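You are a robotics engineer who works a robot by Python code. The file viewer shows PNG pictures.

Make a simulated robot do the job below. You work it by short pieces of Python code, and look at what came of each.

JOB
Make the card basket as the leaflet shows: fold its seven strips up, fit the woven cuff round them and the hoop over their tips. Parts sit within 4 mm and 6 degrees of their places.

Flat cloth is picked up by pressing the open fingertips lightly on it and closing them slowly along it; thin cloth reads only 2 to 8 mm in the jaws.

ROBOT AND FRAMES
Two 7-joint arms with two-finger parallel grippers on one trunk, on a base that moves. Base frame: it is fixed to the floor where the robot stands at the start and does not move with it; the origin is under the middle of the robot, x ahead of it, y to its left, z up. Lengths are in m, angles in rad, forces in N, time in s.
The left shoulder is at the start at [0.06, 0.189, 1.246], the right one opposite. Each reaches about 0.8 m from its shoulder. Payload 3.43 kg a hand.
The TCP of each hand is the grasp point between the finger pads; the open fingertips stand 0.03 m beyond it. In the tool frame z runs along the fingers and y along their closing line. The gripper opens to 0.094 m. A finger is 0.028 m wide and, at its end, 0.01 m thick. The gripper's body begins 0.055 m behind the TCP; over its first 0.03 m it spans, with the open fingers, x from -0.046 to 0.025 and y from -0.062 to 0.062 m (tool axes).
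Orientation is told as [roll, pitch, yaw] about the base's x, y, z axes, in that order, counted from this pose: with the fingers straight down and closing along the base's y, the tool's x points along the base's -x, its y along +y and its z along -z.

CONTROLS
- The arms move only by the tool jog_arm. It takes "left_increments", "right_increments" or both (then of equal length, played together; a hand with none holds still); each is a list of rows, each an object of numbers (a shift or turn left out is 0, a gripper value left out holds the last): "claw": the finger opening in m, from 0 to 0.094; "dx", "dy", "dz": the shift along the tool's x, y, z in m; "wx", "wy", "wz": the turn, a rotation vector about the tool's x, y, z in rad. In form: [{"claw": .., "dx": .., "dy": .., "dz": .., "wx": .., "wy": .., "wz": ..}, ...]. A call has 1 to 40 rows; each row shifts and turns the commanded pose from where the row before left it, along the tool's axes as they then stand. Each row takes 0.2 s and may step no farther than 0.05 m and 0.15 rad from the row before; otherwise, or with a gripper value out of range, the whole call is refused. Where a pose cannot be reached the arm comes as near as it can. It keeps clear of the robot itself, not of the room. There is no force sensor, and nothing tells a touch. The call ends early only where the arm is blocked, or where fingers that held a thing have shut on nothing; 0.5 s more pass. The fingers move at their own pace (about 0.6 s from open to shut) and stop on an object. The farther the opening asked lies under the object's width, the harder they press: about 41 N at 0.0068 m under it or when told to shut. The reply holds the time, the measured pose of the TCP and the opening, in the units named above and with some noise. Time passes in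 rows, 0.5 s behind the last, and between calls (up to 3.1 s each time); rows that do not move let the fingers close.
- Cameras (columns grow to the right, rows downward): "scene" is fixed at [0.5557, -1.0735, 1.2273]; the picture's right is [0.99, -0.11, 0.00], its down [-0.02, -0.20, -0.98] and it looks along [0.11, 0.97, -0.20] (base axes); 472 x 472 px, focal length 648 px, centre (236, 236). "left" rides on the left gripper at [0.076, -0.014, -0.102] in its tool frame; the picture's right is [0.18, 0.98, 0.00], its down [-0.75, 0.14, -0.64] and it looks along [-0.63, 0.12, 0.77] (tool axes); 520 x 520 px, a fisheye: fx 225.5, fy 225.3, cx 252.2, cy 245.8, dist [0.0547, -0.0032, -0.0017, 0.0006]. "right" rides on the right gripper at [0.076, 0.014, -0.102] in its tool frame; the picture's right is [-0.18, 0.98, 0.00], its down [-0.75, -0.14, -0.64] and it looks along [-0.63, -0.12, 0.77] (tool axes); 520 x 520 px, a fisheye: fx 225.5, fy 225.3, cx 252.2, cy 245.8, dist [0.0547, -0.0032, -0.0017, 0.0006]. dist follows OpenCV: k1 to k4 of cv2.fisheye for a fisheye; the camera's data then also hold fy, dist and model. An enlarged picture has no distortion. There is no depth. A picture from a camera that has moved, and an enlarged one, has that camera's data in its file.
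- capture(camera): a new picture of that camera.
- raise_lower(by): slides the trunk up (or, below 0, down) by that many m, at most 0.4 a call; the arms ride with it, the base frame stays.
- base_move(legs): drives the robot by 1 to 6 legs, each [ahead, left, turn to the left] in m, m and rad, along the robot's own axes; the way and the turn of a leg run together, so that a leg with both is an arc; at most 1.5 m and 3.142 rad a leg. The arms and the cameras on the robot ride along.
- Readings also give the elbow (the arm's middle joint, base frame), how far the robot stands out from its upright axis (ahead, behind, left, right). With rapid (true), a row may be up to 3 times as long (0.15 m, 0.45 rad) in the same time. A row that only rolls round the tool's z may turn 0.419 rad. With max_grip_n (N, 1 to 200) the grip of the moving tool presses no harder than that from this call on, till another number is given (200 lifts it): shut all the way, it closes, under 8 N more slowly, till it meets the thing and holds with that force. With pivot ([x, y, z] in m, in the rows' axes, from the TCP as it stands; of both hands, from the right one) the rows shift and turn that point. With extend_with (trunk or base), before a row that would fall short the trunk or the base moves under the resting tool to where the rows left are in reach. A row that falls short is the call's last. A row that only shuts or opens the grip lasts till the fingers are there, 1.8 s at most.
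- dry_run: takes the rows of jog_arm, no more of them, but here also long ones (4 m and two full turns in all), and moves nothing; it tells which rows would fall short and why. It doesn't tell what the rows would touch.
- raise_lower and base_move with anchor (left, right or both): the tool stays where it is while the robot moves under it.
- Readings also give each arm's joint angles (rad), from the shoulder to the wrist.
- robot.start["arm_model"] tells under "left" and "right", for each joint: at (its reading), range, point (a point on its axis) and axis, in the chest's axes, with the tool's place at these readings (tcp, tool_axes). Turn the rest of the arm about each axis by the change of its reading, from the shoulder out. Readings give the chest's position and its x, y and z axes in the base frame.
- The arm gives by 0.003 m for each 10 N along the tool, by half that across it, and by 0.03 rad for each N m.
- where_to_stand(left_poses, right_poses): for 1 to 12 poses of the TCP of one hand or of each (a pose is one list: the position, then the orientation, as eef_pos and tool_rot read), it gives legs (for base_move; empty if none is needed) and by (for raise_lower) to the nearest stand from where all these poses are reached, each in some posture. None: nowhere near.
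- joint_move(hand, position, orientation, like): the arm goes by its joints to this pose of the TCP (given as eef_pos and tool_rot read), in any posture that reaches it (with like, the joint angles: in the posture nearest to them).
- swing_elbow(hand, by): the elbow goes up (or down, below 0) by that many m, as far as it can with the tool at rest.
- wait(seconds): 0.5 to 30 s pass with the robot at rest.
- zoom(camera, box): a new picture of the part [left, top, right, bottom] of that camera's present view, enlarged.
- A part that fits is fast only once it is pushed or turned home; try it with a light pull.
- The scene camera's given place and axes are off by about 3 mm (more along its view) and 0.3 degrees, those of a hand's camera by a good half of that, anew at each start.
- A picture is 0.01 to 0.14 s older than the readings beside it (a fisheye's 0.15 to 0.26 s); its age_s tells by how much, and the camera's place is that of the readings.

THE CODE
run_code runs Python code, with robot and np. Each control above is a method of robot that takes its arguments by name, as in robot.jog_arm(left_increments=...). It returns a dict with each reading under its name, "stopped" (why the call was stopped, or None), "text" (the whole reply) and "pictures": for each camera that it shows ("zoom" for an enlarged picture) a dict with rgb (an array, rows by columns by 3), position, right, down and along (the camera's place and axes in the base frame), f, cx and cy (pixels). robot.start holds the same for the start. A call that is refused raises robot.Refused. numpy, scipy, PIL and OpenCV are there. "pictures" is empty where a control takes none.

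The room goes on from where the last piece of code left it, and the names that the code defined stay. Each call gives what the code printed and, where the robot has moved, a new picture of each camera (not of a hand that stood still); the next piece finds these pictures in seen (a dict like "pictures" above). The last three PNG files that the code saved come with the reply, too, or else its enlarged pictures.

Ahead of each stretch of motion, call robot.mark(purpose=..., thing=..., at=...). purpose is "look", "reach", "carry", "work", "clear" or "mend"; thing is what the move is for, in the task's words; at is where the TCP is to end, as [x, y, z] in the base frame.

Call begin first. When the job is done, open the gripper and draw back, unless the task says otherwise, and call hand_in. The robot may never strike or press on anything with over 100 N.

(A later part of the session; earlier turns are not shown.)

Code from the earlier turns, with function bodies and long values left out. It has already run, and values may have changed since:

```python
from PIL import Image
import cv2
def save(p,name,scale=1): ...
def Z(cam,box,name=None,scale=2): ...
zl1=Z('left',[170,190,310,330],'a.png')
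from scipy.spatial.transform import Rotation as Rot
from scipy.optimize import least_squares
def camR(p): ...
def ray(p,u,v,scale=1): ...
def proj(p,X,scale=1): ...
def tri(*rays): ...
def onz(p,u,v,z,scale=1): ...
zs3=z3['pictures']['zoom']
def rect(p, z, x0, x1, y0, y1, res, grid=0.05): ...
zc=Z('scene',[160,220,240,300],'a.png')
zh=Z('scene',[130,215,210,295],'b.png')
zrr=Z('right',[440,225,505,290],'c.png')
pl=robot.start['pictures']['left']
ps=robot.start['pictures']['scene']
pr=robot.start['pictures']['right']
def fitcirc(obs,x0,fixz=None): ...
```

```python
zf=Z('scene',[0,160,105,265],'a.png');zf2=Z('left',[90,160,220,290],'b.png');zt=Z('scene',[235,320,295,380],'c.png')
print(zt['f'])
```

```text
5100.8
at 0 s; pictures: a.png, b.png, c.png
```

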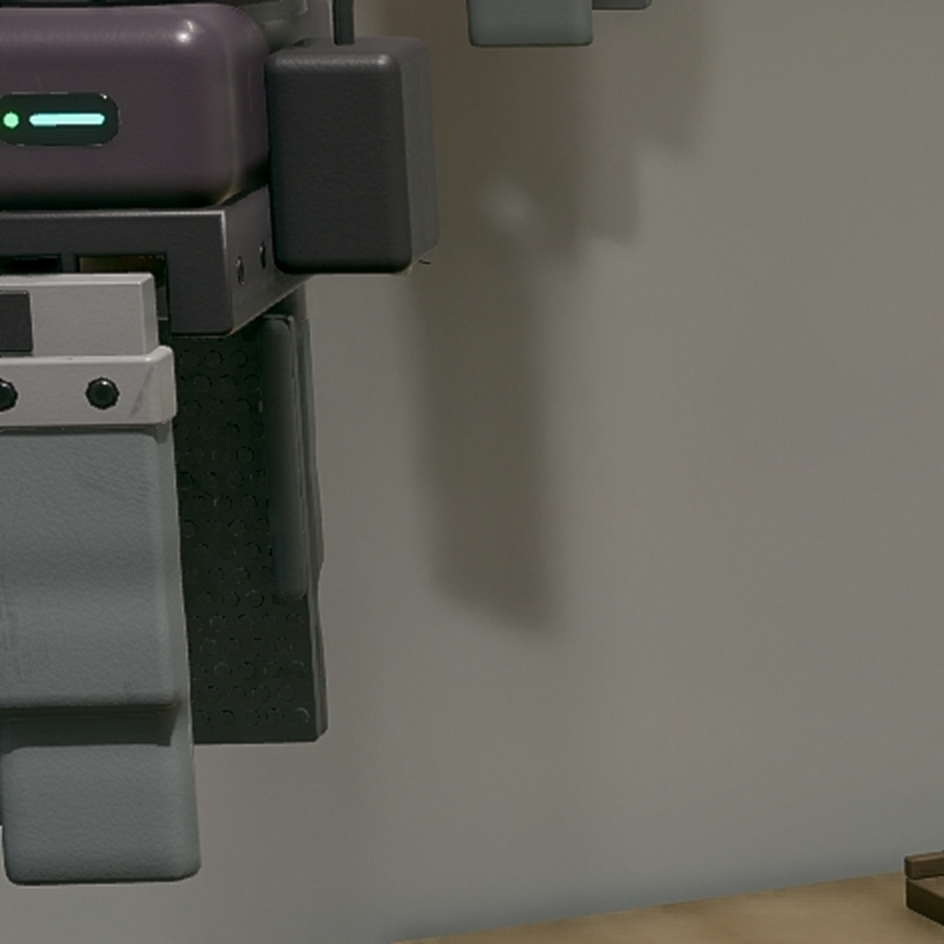

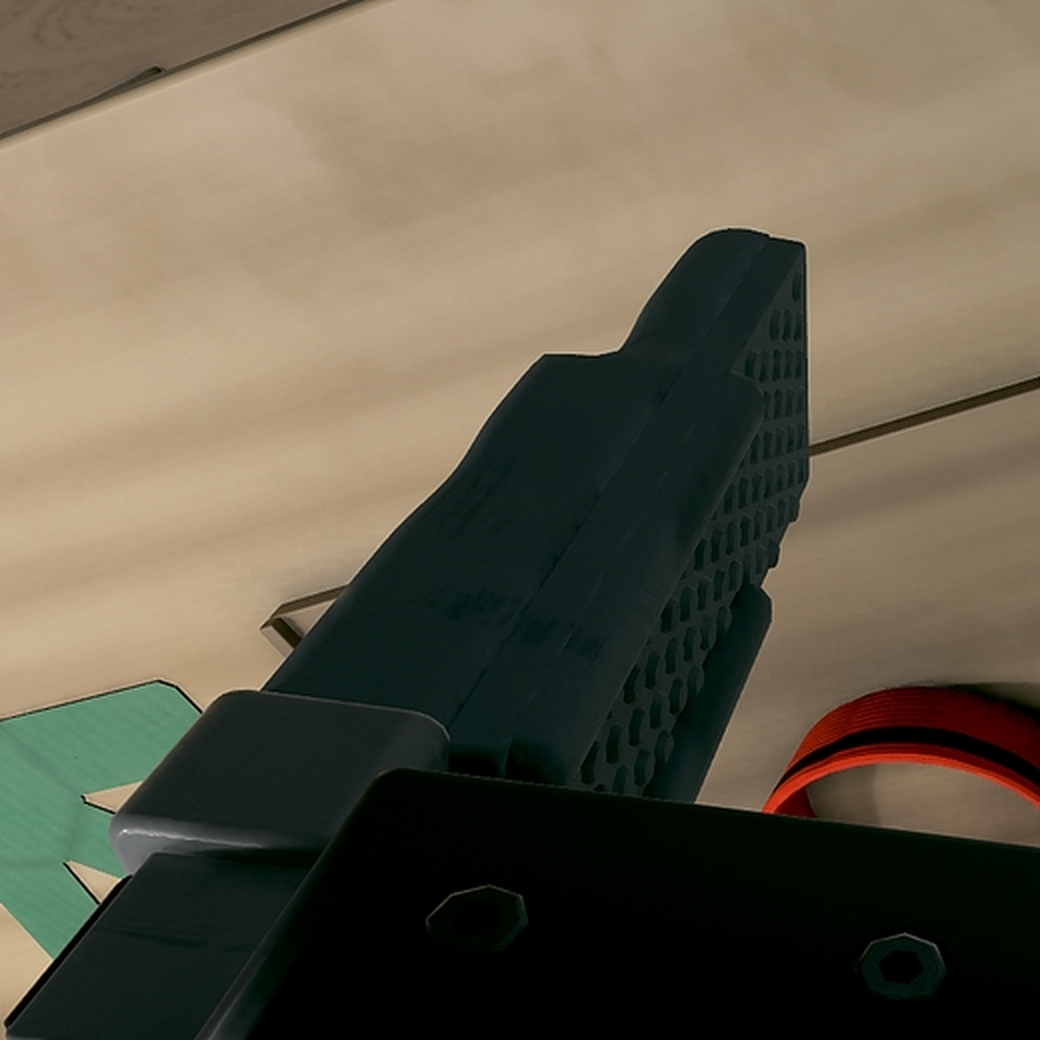

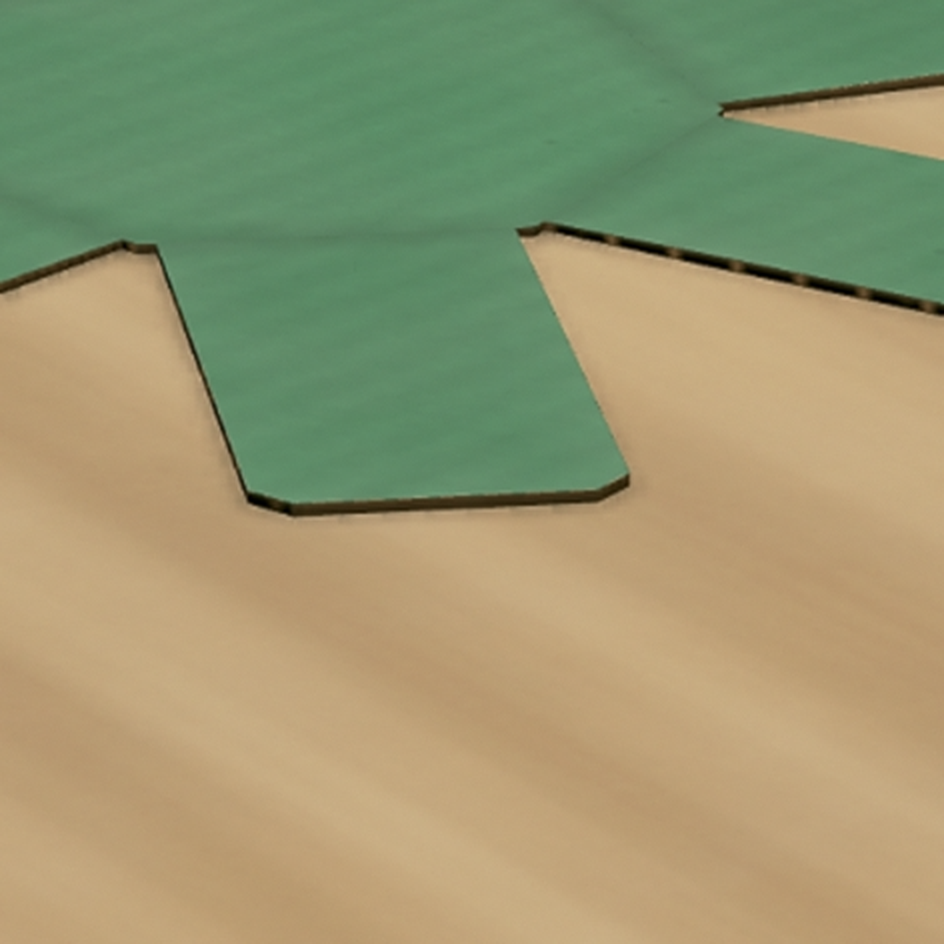

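```python
im=rect(pr,0.0,-0.4,1.1,-0.7,0.8,0.0015,0.1)
def mp(x,y): return (int((0.8-y)/0.0015),int((1.1-x)/0.0015))
cv2.line(im,mp(0.24,0.487),mp(0.735,-0.46),(255,0,0),1)
save(im,'a.png')
Z('right',[270,50,450,230],'b.png');Z('scene',[30,262,240,472],'c.png');
```

```text
at 0 s; pictures: a.png, b.png, c.png
```

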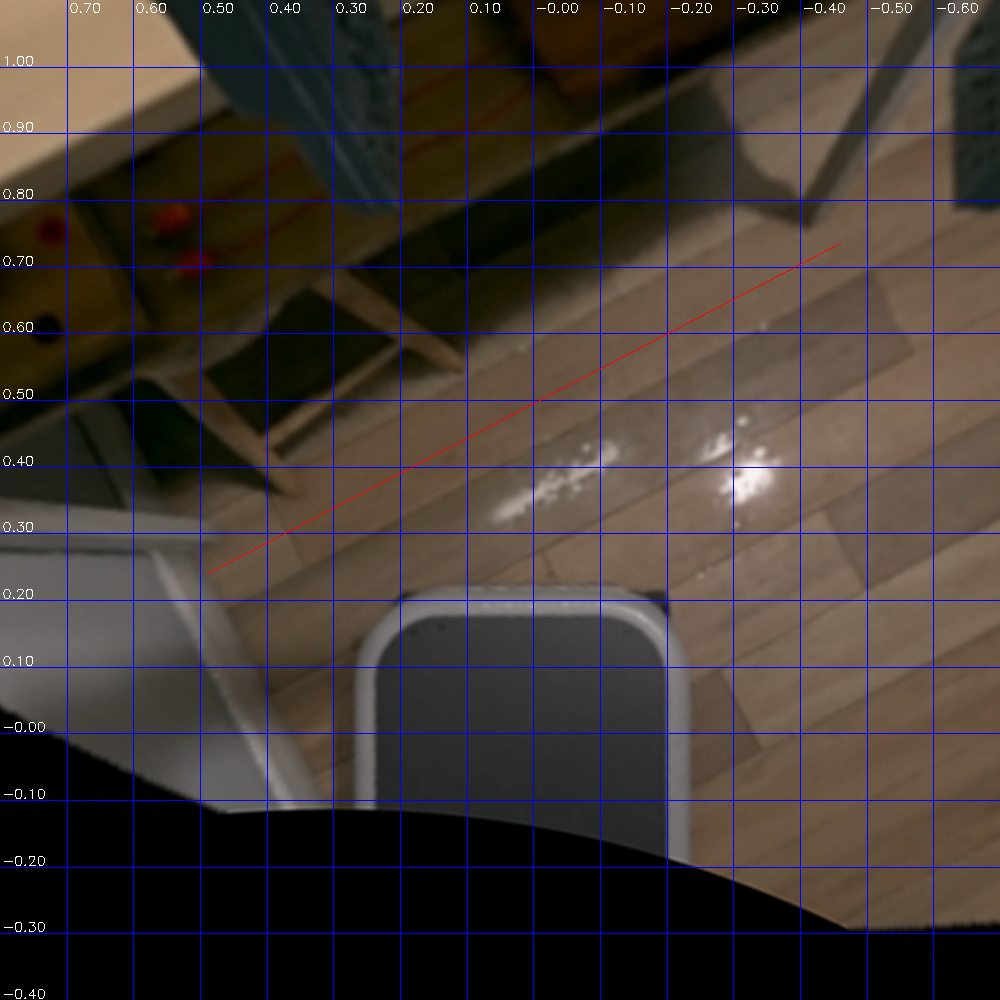

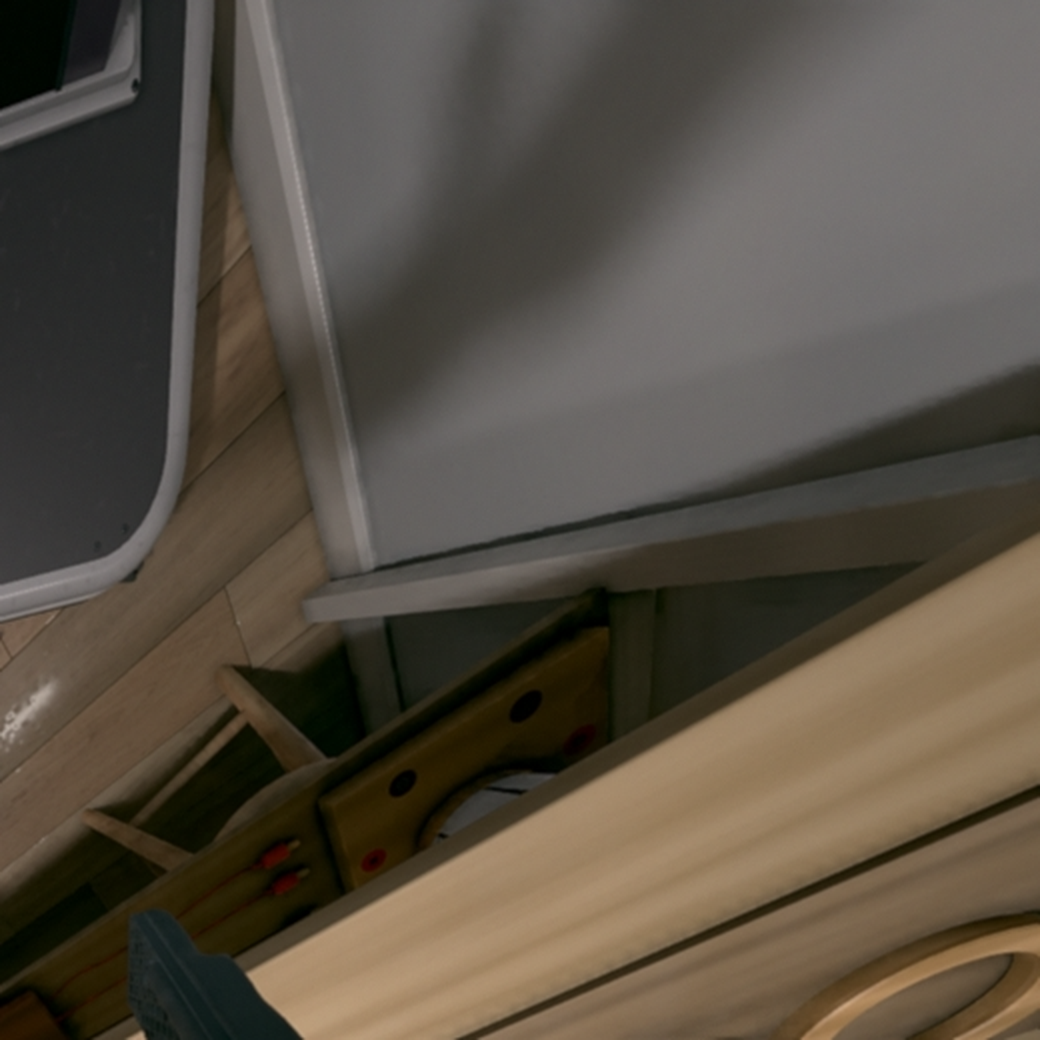

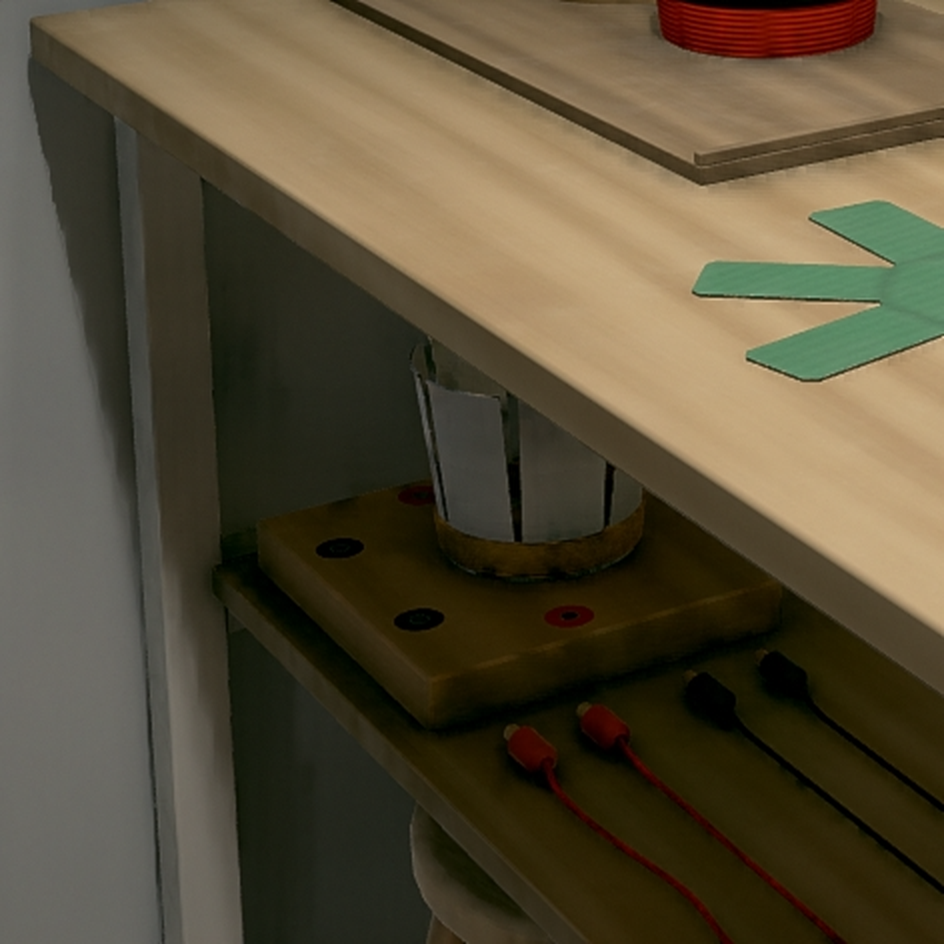

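```python
robot.mark(purpose='reach',thing='card with seven strips',at=[0.55,0.09,1.043])
r=robot.base_move(legs=[[0.207,-0.026,0.48]],anchor='left')
print(r['text'])
```

```text
clock: 5.0
left_eef_pos: [0.3167, 0.4333, 1.1212]
left_tool_rot: [0.0, 0.002, 0.006]
left_gripper_width: 0.0941
left_joint angles: [0.476, 0.024, 0.328, 2.244, 0.0, 0.545, -0.956]
left_elbow: [0.2192, 0.295, 1.5414]
right_eef_pos: [0.5462, 0.0877, 1.0436]
right_tool_rot: [0.0, 0.002, 0.485]
right_gripper_width: 0.0939
right_joint angles: [-0.302, 0.267, 0.45, 2.119, -0.002, 0.307, 0.304]
right_elbow: [0.4638, 0.0062, 1.497]
trunk travel left (down, up): [-0.818, 0.172]
robot x, y, heading: [0.2025, 0.0236, 0.486]
stands out: [0.384, 0.243, 0.371, 0.27]
chest position: [0.2024, 0.0242, 1.2463]
chest axes: [[0.8847, 0.4661, -0.001], [-0.4661, 0.8847, -0.0006], [0.0006, 0.001, 1.0]]
at 5 s; pictures: scene, right, left
```

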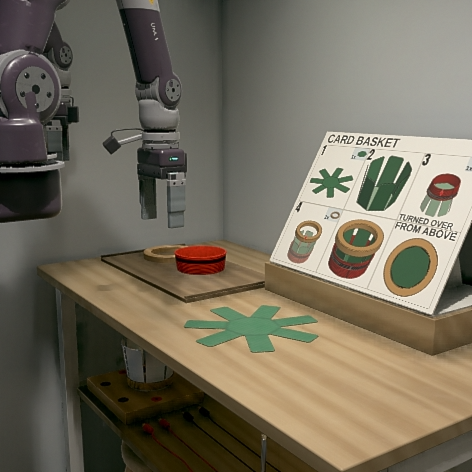

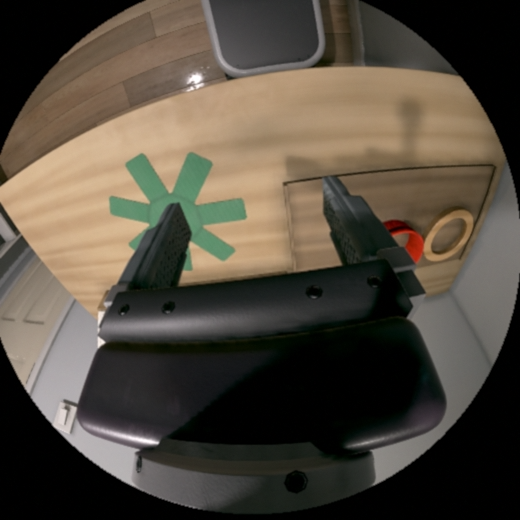

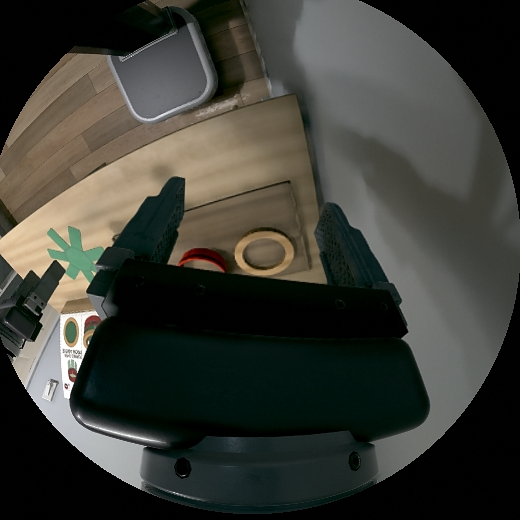

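```python
R0=np.diag([-1.,1,-1])
def Rm(rpy): return Rot.from_euler('xyz',rpy).as_matrix()@R0
last=r
def pose(h): return np.array(last[h+'_eef_pos'],float),np.array(last[h+'_tool_rot'],float)
def rows_from(P,Rs,claws=None):
    rows=[]
    for i in range(1,len(P)):
        d=Rs[i-1].T@(P[i]-P[i-1]);w=Rot.from_matrix(Rs[i-1].T@Rs[i]).as_rotvec()
        row=dict(zip(('dx','dy','dz','wx','wy','wz'),map(float,np.r_[d,w])))
        if claws and (i-1) in claws: row['claw']=float(claws[i-1])
        rows.append(row)
    return rows
def plan(h,pts,rpy=None,step=0.03,claw=None,start=None,n=None,claw_at=0,rotend=1.0):
    p0,e0=start if start is not None else pose(h)
    W=np.array([p0]+[np.array(p,float) for p in pts])
    for it in range(3 if len(W)>2 else 0):   # round the corners
        Q=[W[0]]
        for i in range(1,len(W)-1):
            a=W[i-1]-W[i];b=W[i+1]-W[i]
            c=min(np.linalg.norm(a),np.linalg.norm(b))*0.3
            Q+=[W[i]+a/np.linalg.norm(a)*c,W[i]+b/np.linalg.norm(b)*c]
        W=np.array(Q+[W[-1]])
    s=np.r_[0,np.cumsum(np.linalg.norm(np.diff(W,axis=0),axis=1))]
    Ra=Rm(e0);Rb=Rm(rpy) if rpy is not None else Ra
    w=Rot.from_matrix(Rb@Ra.T).as_rotvec()
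    if n is None: n=int(max(2,np.ceil(1.35*s[-1]/step),np.ceil(1.35*np.linalg.norm(w)/0.13/rotend)))
    t=np.linspace(0,1,n+1);t=0.3*t+0.7*(3*t**2-2*t**3)
    P=np.array([np.interp(t*s[-1],s,W[:,k]) for k in range(3)]).T
    Rs=[Rot.from_rotvec(w*min(1,x/rotend)).as_matrix()@Ra for x in t]
    return rows_from(P,Rs,None if claw is None else {claw_at:claw})
def show(r):
    print('t',r['clock'],'stopped',r['stopped'])
    for h in ('left','right'): print(h,r[h+'_eef_pos'],r[h+'_tool_rot'],r[h+'_gripper_width'],'q',r[h+'_joint angles'],'elbow',r[h+'_elbow'])
def jog(L=None,R=None,**k):
    global last
    a={}
    if L is not None and R is not None:
        n=max(len(L),len(R));L=L+[{'dx':0.}]*(n-len(L));R=R+[{'dx':0.}]*(n-len(R))
    if L is not None:a['left_increments']=L
    if R is not None:a['right_increments']=R
    last=robot.jog_arm(**a,**k);show(last);return last
def star(c,a0,z):
    P=[]
    for k in range(7):
        a=a0+k*2*np.pi/7;e=np.array([np.cos(a),np.sin(a),0]);t=np.array([-np.sin(a),np.cos(a),0])
        for rr,tt in ((.045,-.0195),(.116,-.0195),(.12,-.0155),(.12,.0155),(.116,.0195),(.045,.0195)): P.append(np.r_[c[:2],z]+rr*e+tt*t)
    return np.array(P)
def circ(c,z,r): 
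    th=np.linspace(0,2*np.pi,100);return np.c_[c[0]+r*np.cos(th),c[1]+r*np.sin(th),np.full(100,z)]
def overlay(p,polys,name,scale=2,gain=1.):
    im=np.array(Image.fromarray(p['rgb']).resize((p['rgb'].shape[1]*scale,p['rgb'].shape[0]*scale),Image.LANCZOS))
    if gain!=1: im=(255*(im/255.)**(1/gain)).astype(np.uint8)
    for P in polys: cv2.polylines(im,[np.round(proj(p,P,scale)*16).astype(np.int32)],True,(255,255,0),1,cv2.LINE_AA,4)
    Image.fromarray(im).save(name)
zr2=Z('right',[100,135,255,290])
overlay(zr2,[star([0.7016,0.0002],np.radians(-89.5),0.8403)],'a.png')
overlay(zs3,[star([0.7016,0.0002],np.radians(-89.5),0.8403)],'b.png')
ag=np.radians(-89.5-360/7);eg=np.array([np.cos(ag),np.sin(ag),0]);yawg=ag+np.pi
g=np.array([0.7016,0.0002,0.8688])+0.075*eg
g2=np.array([0.631,0.379,0.92])+0.075*eg
print(g,g2,yawg)
print(robot.dry_run(right_increments=plan('right',[g+[0,0,.05],g],[0,0,yawg],step=0.045)+plan('right',[g+[0,0,.09],g2+[0,0,.04],g2],start=(g,[0,0,yawg]),step=0.045))['text'])
print(robot.dry_run(left_increments=plan('left',[[0.631,0.379,1.0],[0.631,0.379,0.878]],[0,0,0.3],step=0.045))['text'])
```

```text
[ 0.6434 -0.0471  0.8688] [0.5728 0.3317 0.92  ] 0.6819250720292125
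every row is in reach
every row is in reach
at 5 s; pictures: scene, a.png, b.png
```

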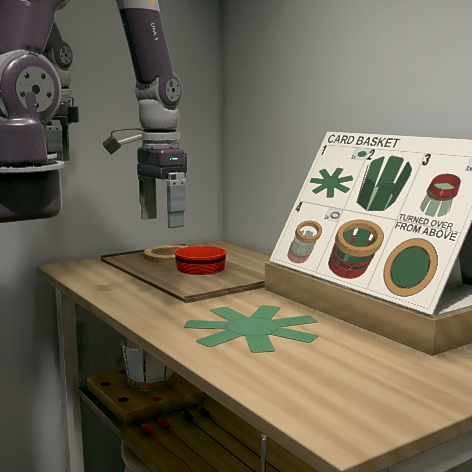

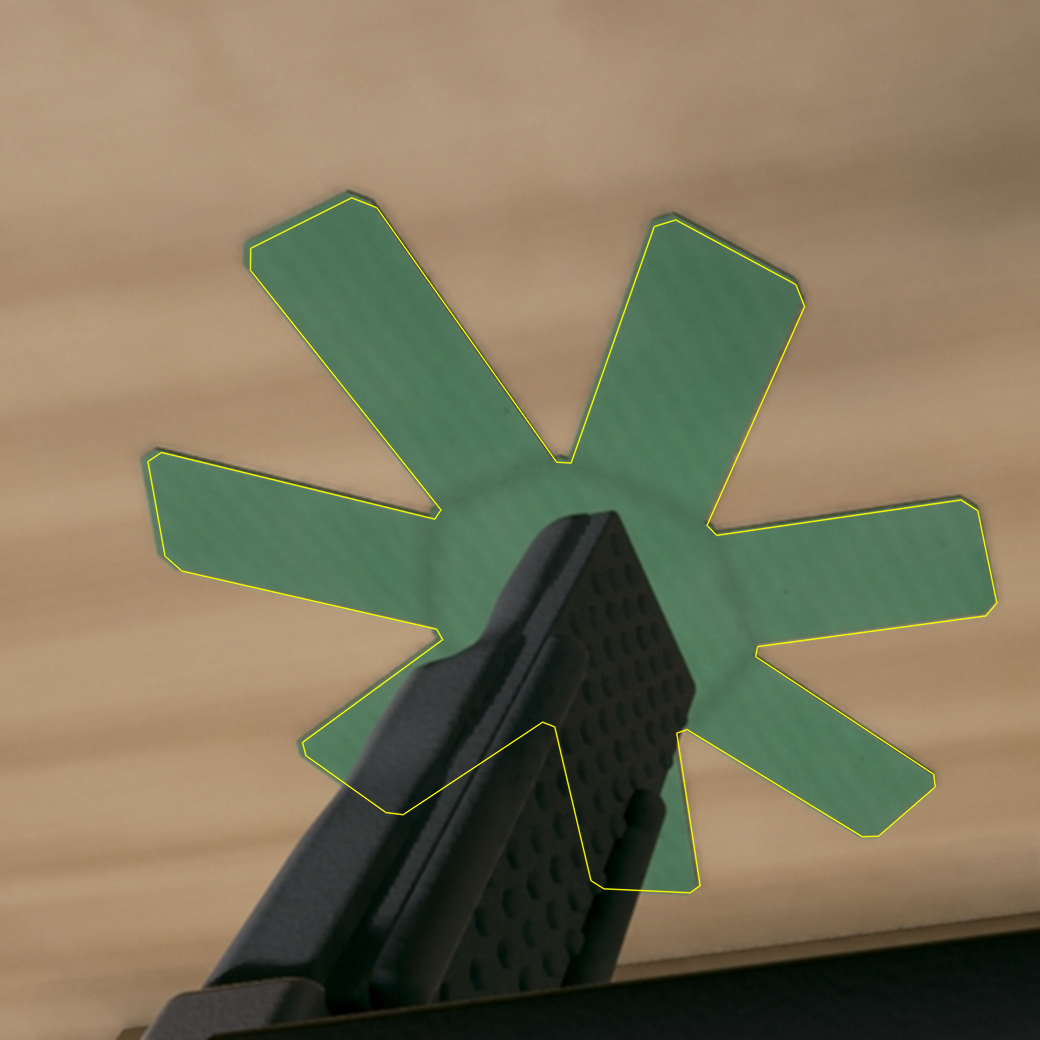

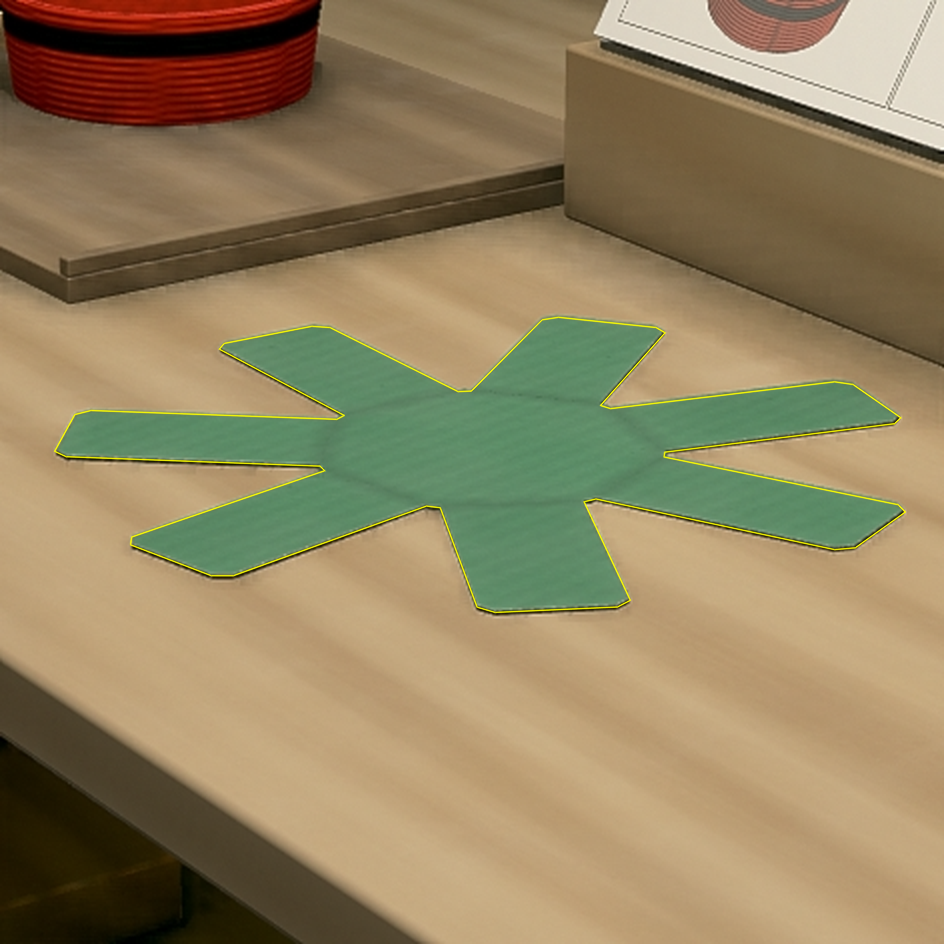

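```python
g=np.array([0.7012,-0.0003,0.8688])+0.075*eg
robot.mark(purpose='reach',thing='card with seven strips',at=g.tolist())
jog(R=plan('right',[g+[0,0,.09],g+[0,0,.012]],[0,0,yawg],step=0.04,claw=0.052))
zr3=Z('right',[150,110,370,330]);overlay(zr3,[star([0.7012,-0.0003],np.radians(-89.5),0.8403)],'a.png')
zs4=Z('scene',[185,295,255,365],'b.png')
```

```text
t 7.8 stopped None
left [0.3167, 0.4329, 1.1233] [0.001, 0.002, 0.006] 0.0941 q [0.478, 0.024, 0.328, 2.244, 0.0, 0.545, -0.956] elbow [0.2192, 0.295, 1.5414]
right [0.6416, -0.0484, 0.8799] [-0.002, -0.003, 0.685] 0.0521 q [0.262, 0.77, 0.611, 1.77, 0.016, -0.012, -0.476] elbow [0.6084, -0.0549, 1.356]
at 8 s; pictures: scene, right, a.png, b.png
```

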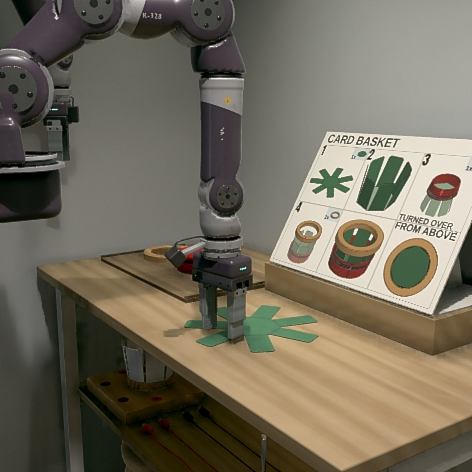

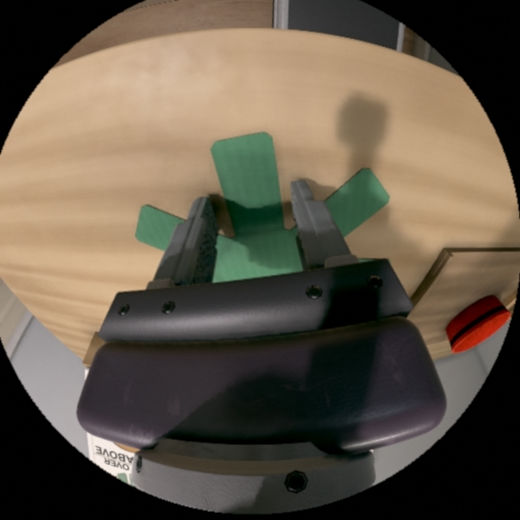

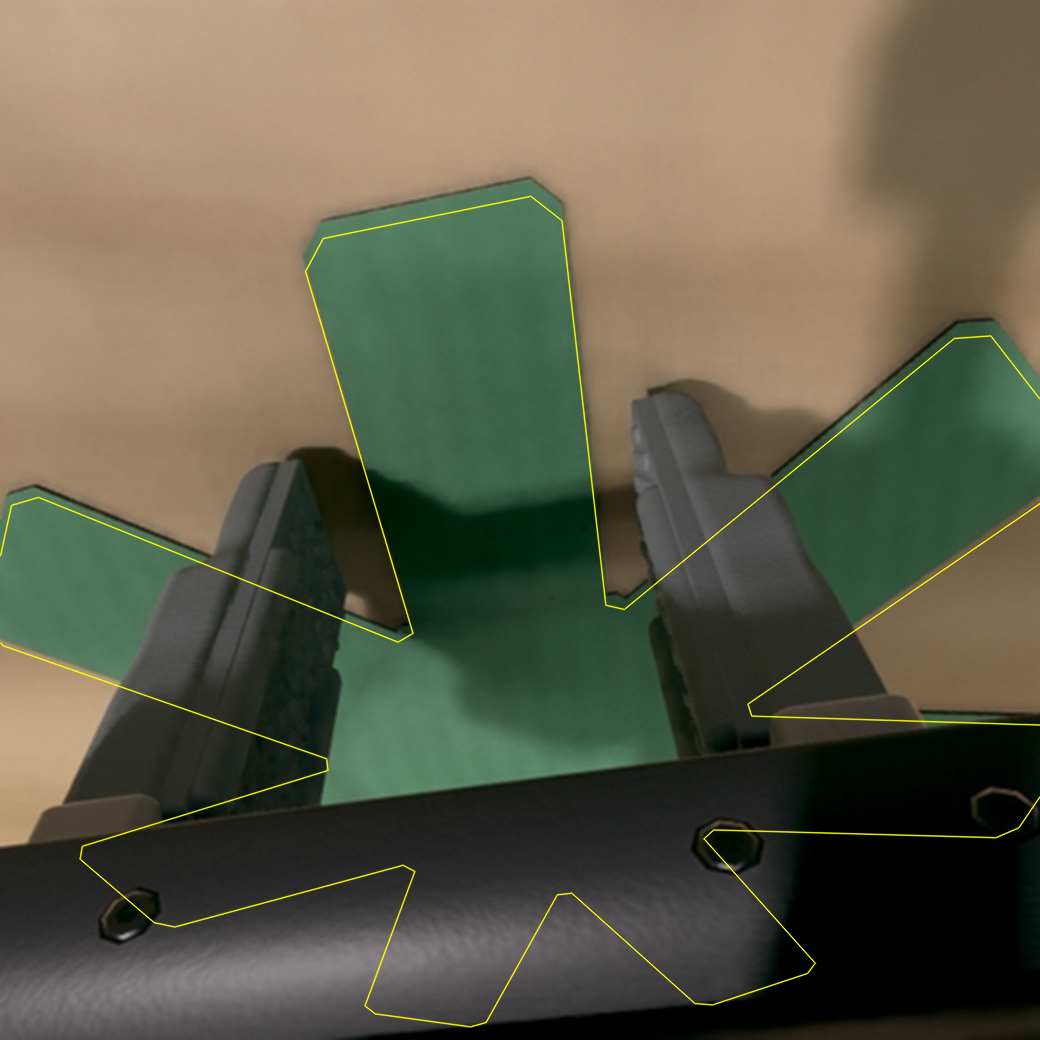

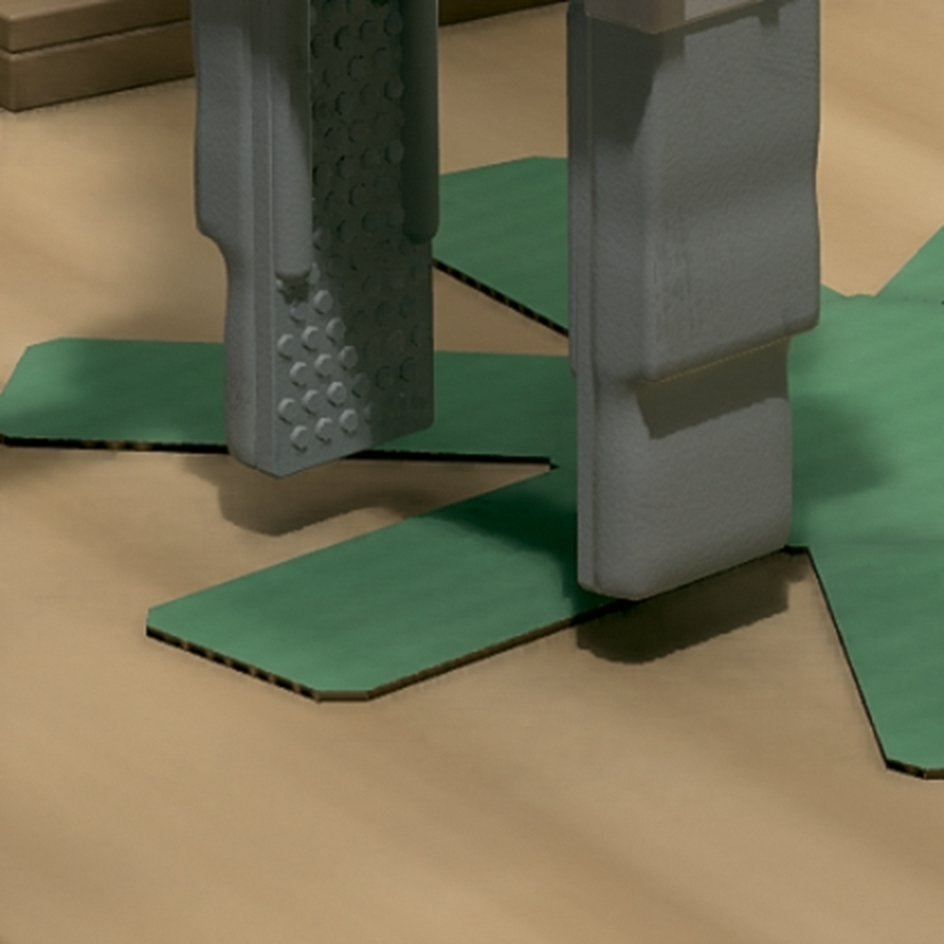

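```python
for i in range(3):
    c=robot.capture(camera='right');print(c.keys(),c['pictures']['right']['position'])
SP=star([0.7016,0.0002],np.radians(-89.5),0.8403)
def register(p,X,uv,rotw=3000.):
    def mk(x):
        q=dict(p);q['position']=p['position']+x[:3];Rr=Rot.from_rotvec(x[3:]).as_matrix()
        for k in('right','down','along'):q[k]=Rr@p[k]
        return q
    s=least_squares(lambda x:np.r_[(proj(mk(x),X,2)-uv).ravel(),x[3:]*rotw/10,x[:3]*500],np.zeros(6),x_scale=1e-3)
    print('reg',s.x,np.abs(s.fun[:-6]).max());return mk(s.x)
print(proj(zr3,SP[36:42],2),proj(zs4,SP[36:42],2))
q1=register(zr3,SP[[36,37,38,39,40,1,2,33,34]],np.array([(606,594),(563,203),(530,179),(323,221),(303,257),(36,489),(8,497),(992,322),(955,324)]))
q2=register(zs4,SP[[37,38,39,40,0,1]],np.array([(149,610),(147,625),(318,690),(370,690),(807,547),(890,762)]))
print(tri(ray(q1,632,402,2),ray(q2,278,476,2)))
print(tri(ray(zr3,632,402,2),ray(zs4,278,476,2)))
p,e=pose('right');print(p+Rm(e)@[0.014,0.026,0.03])
```

```text
dict_keys(['stopped', 'text', 'taken', 'pictures']) [ 0.5749 -0.0851  0.9799]
dict_keys(['stopped', 'text', 'taken', 'pictures']) [ 0.5749 -0.0851  0.9799]
dict_keys(['stopped', 'text', 'taken', 'pictures']) [ 0.5749 -0.0851  0.9799]
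[[606.324  607.1478]
 [562.9388 224.4852]
 [531.9735 200.408 ]
 [324.8573 242.2858]
 [307.1676 275.1496]
 [413.841  635.1339]] [[559.4293 467.7643]
 [145.9746 609.757 ]
 [143.382  626.4997]
 [316.5247 692.7272]
 [363.8604 692.6429]
 [777.6328 543.4248]]
reg [ 0.0026  0.0009  0.0007  0.0038  0.0035 -0.0007] 2.1507870050976976
reg [-0.003  -0.0011  0.0006 -0.0004 -0.0029 -0.0014] 2.85856482391614
(array([ 0.6167, -0.0345,  0.8484]), [np.float64(0.00010204389437680451), np.float64(0.00010204389437647736)])
(array([ 0.6157, -0.036 ,  0.8486]), [np.float64(0.001250868628995285), np.float64(0.001250868628995027)])
[ 0.6144 -0.0371  0.8498]
at 8 s; pictures: none, as the robot has not moved
```

```python
robot.mark(purpose='reach',thing='card with seven strips',at=[0.642,-0.048,0.8695])
jog(R=[{'dz':0.005},{'dz':0.0035},{'dz':0.0017},{'dz':0.0},{'claw':0.0}],max_grip_n=16)
zr4=Z('right',[150,110,370,330],'a.png')
zs5=Z('scene',[185,295,255,365],'b.png')
```

```text
t 9.7 stopped None
left [0.3166, 0.4329, 1.1233] [0.001, 0.002, 0.006] 0.0941 q [0.478, 0.023, 0.328, 2.246, 0.0, 0.545, -0.956] elbow [0.2192, 0.295, 1.5414]
right [0.6421, -0.0482, 0.8707] [0.0, 0.003, 0.685] 0.038 q [0.264, 0.812, 0.59, 1.763, 0.061, -0.021, -0.524] elbow [0.6116, -0.0539, 1.3482]
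at 10 s; pictures: scene, right, a.png, b.png
```

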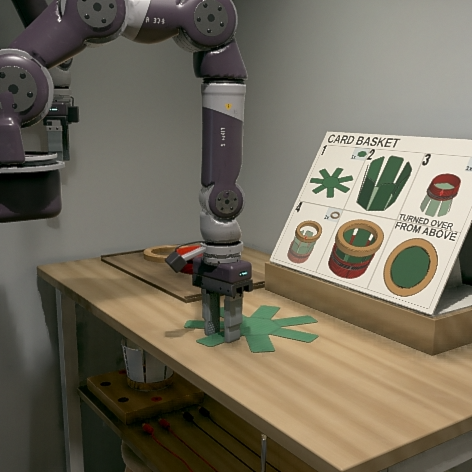

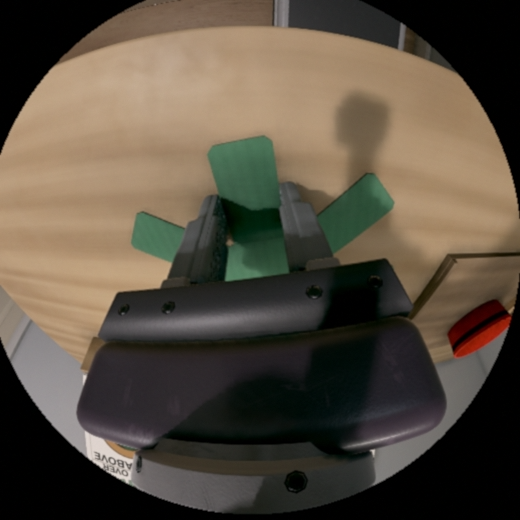

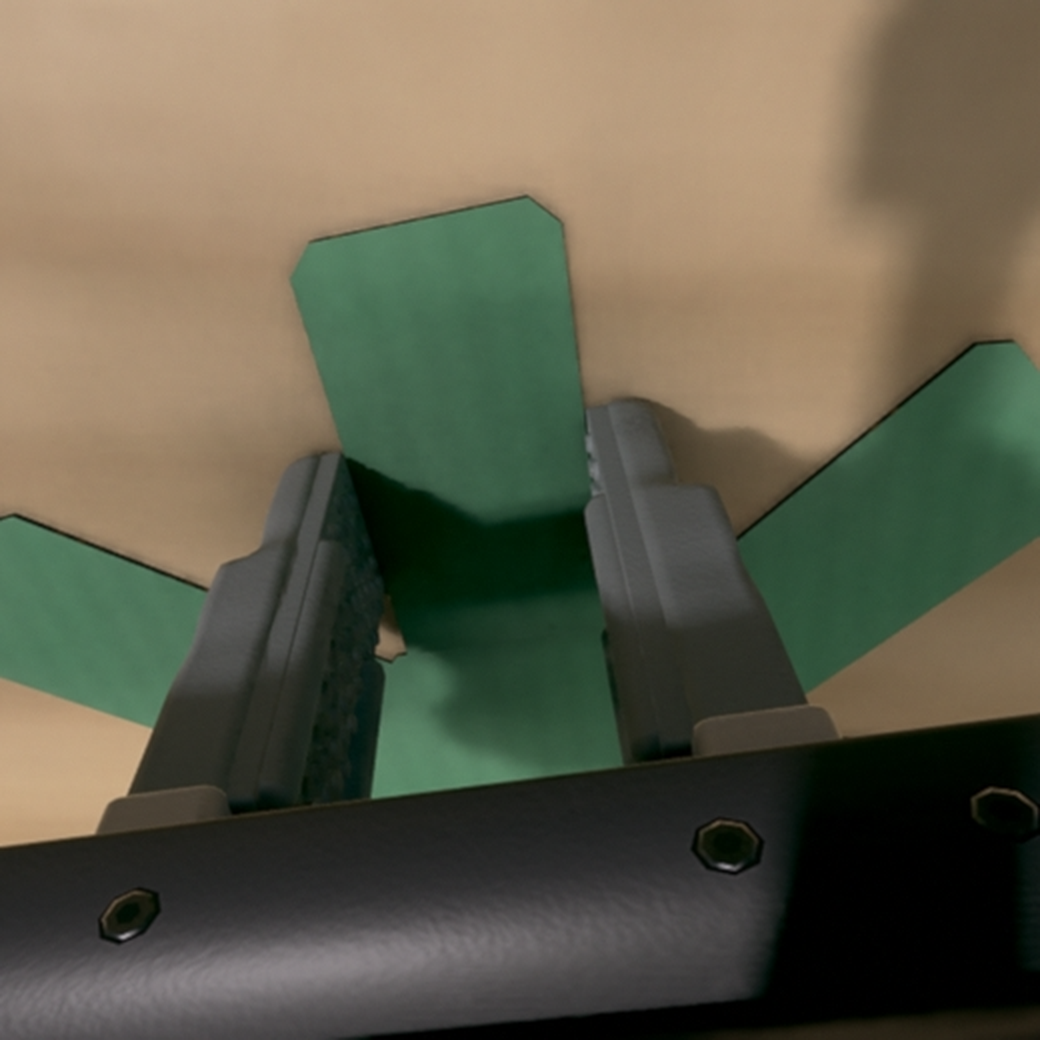

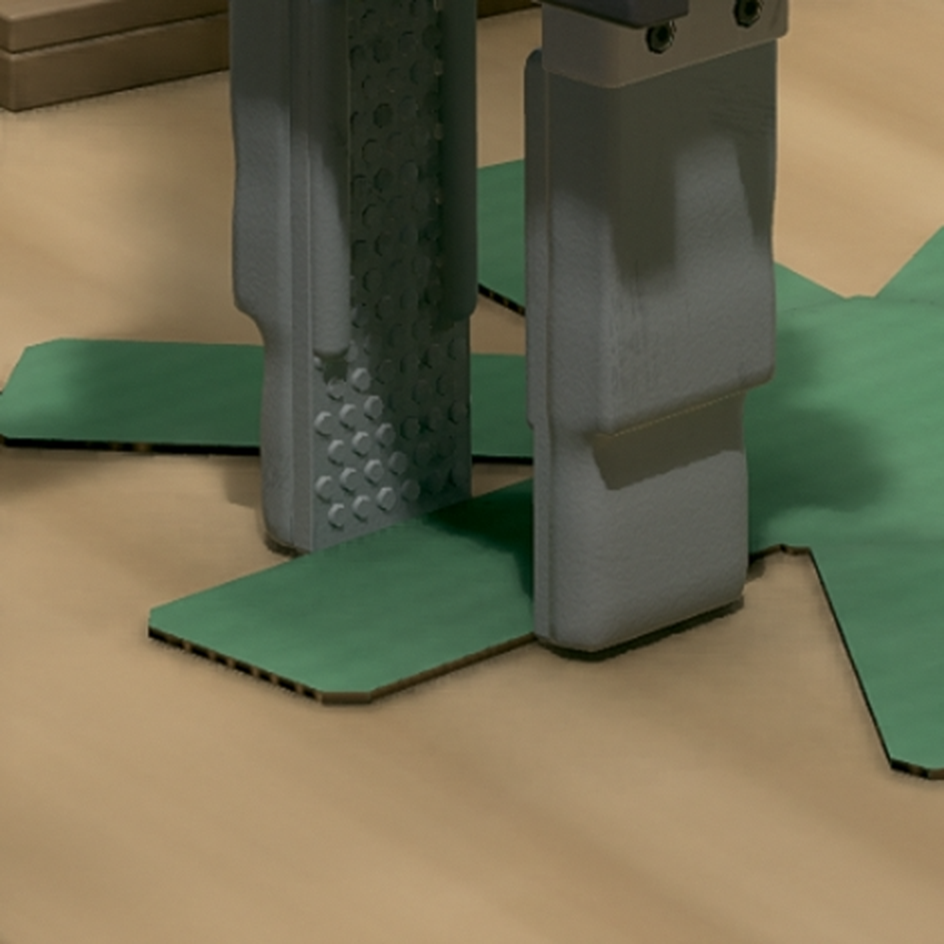

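```python
robot.mark(purpose='carry',thing='card with seven strips',at=[0.572,0.331,0.921])
jog(R=[{'dz':-0.003},{'dz':-0.005},{'dz':-0.008},{'dz':-0.008},{'dz':-0.006}])
zr5=Z('right',[110,90,410,390],'a.png')
zs6=Z('scene',[175,240,325,390],'b.png')
```

```text
t 11.2 stopped None
left [0.3166, 0.4331, 1.1233] [0.001, 0.002, 0.006] 0.0941 q [0.478, 0.024, 0.328, 2.244, 0.0, 0.545, -0.956] elbow [0.2192, 0.295, 1.5414]
right [0.643, -0.0482, 0.9009] [0.001, 0.003, 0.685] 0.038 q [0.265, 0.75, 0.52, 1.864, 0.056, 0.01, -0.522] elbow [0.6058, -0.0542, 1.3744]
at 11 s; pictures: scene, right, a.png, b.png
```

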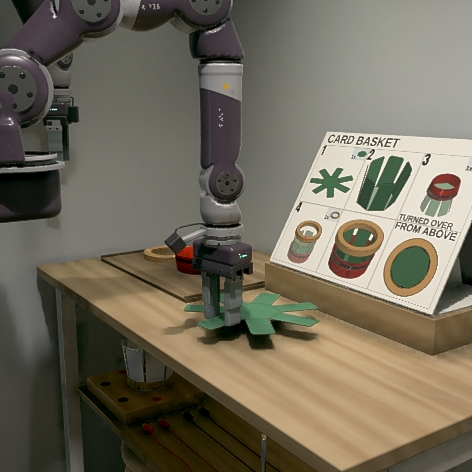

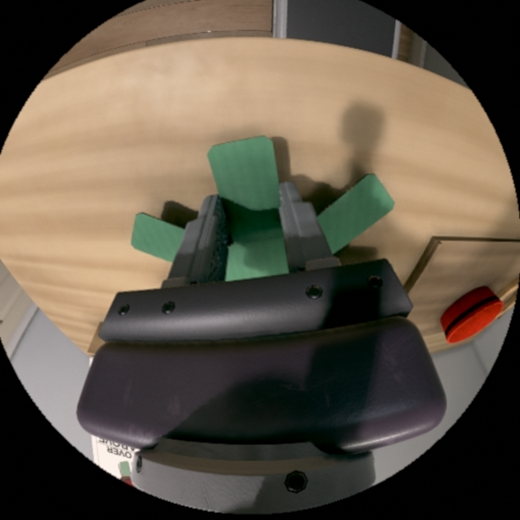

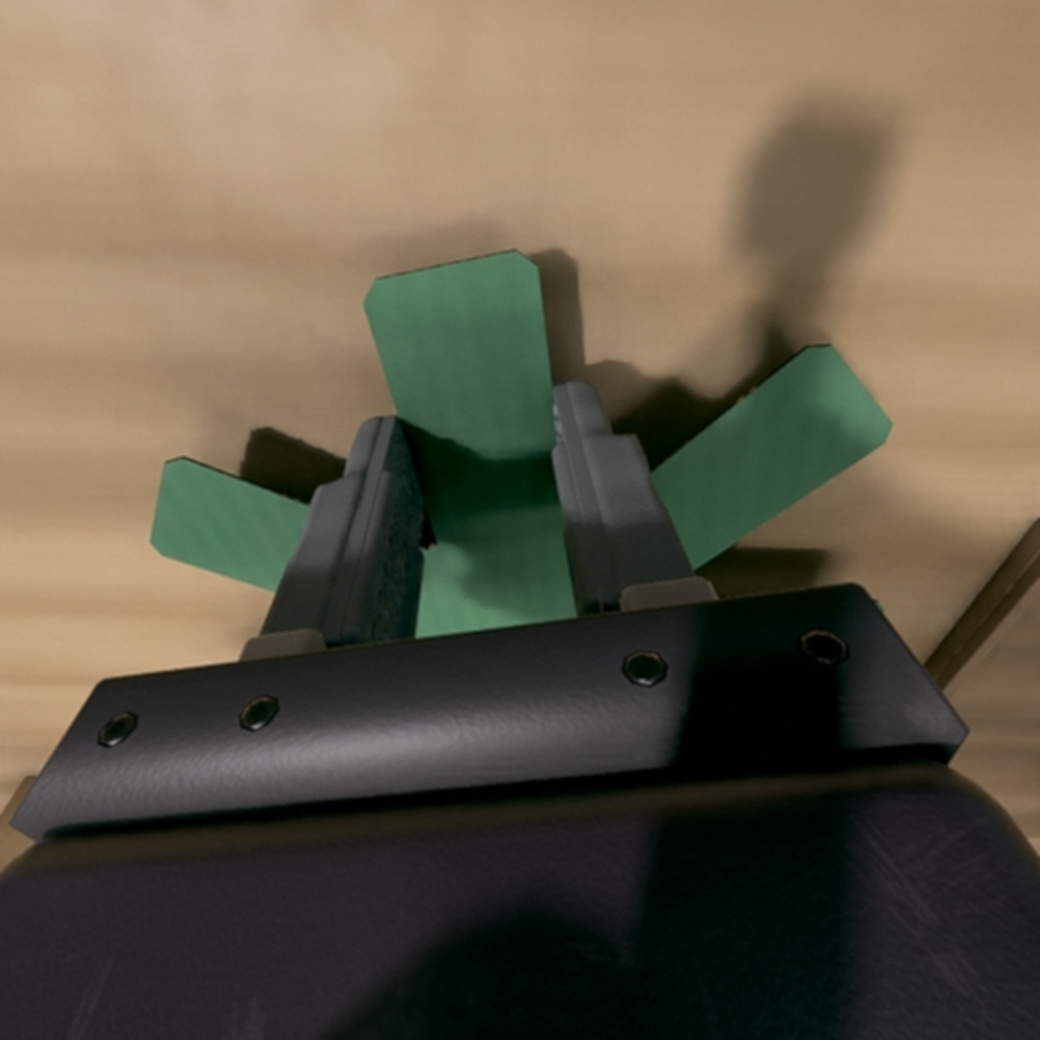

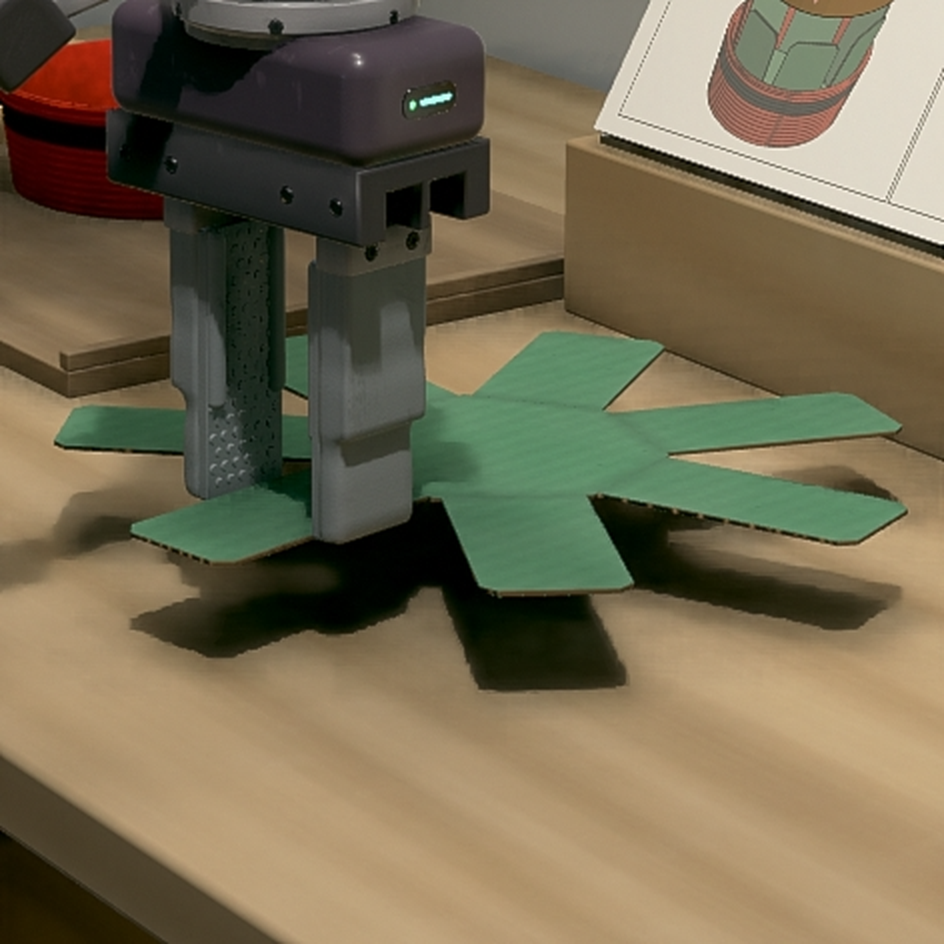

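```python
U=np.array([0.886,0.463,0]);V=np.array([-0.463,0.886,0])
off=np.array([0.6421-0.7016,-0.0482-0.0002,0])
w1=0.615*U-0.25*V+off+[0,0,0.945];w2=0.62*U-0.05*V+off+[0,0,0.955];w3=np.array([0.631,0.379,0.932])+off
rows=plan('right',[w1,w2,w3+[-0.008,-0.02,0.012],w3],[0,0,0.685],step=0.035);print(len(rows))
jog(R=rows)
zr6=Z('right',[110,90,410,390]);overlay(zr6,[circ([0.631,0.379],0.889,0.06),circ([0.631,0.379],0.847,0.0555),star([0.631,0.379],np.radians(-89.5),0.9)],'a.png')
zs7=Z('scene',[145,195,255,305]);overlay(zs7,[circ([0.631,0.379],0.889,0.06),star([0.631,0.379],np.radians(-89.5),0.9)],'b.png')
zl7=Z('left',[160,200,270,310]);overlay(zl7,[circ([0.631,0.379],0.889,0.06),star([0.631,0.379],np.radians(-89.5),0.9)],'c.png')
```

```text
17
t 15.0 stopped None
left [0.3171, 0.4335, 1.1233] [0.0, 0.0, 0.006] 0.0941 q [0.478, 0.016, 0.323, 2.246, 0.0, 0.555, -0.956] elbow [0.2197, 0.2886, 1.5381]
right [0.5723, 0.3318, 0.9309] [0.0, 0.002, 0.685] 0.038 q [-0.613, 1.152, 0.075, 1.248, 0.0, 0.667, 0.414] elbow [0.4795, 0.1561, 1.3292]
at 15 s; pictures: scene, right, a.png, b.png, c.png
```

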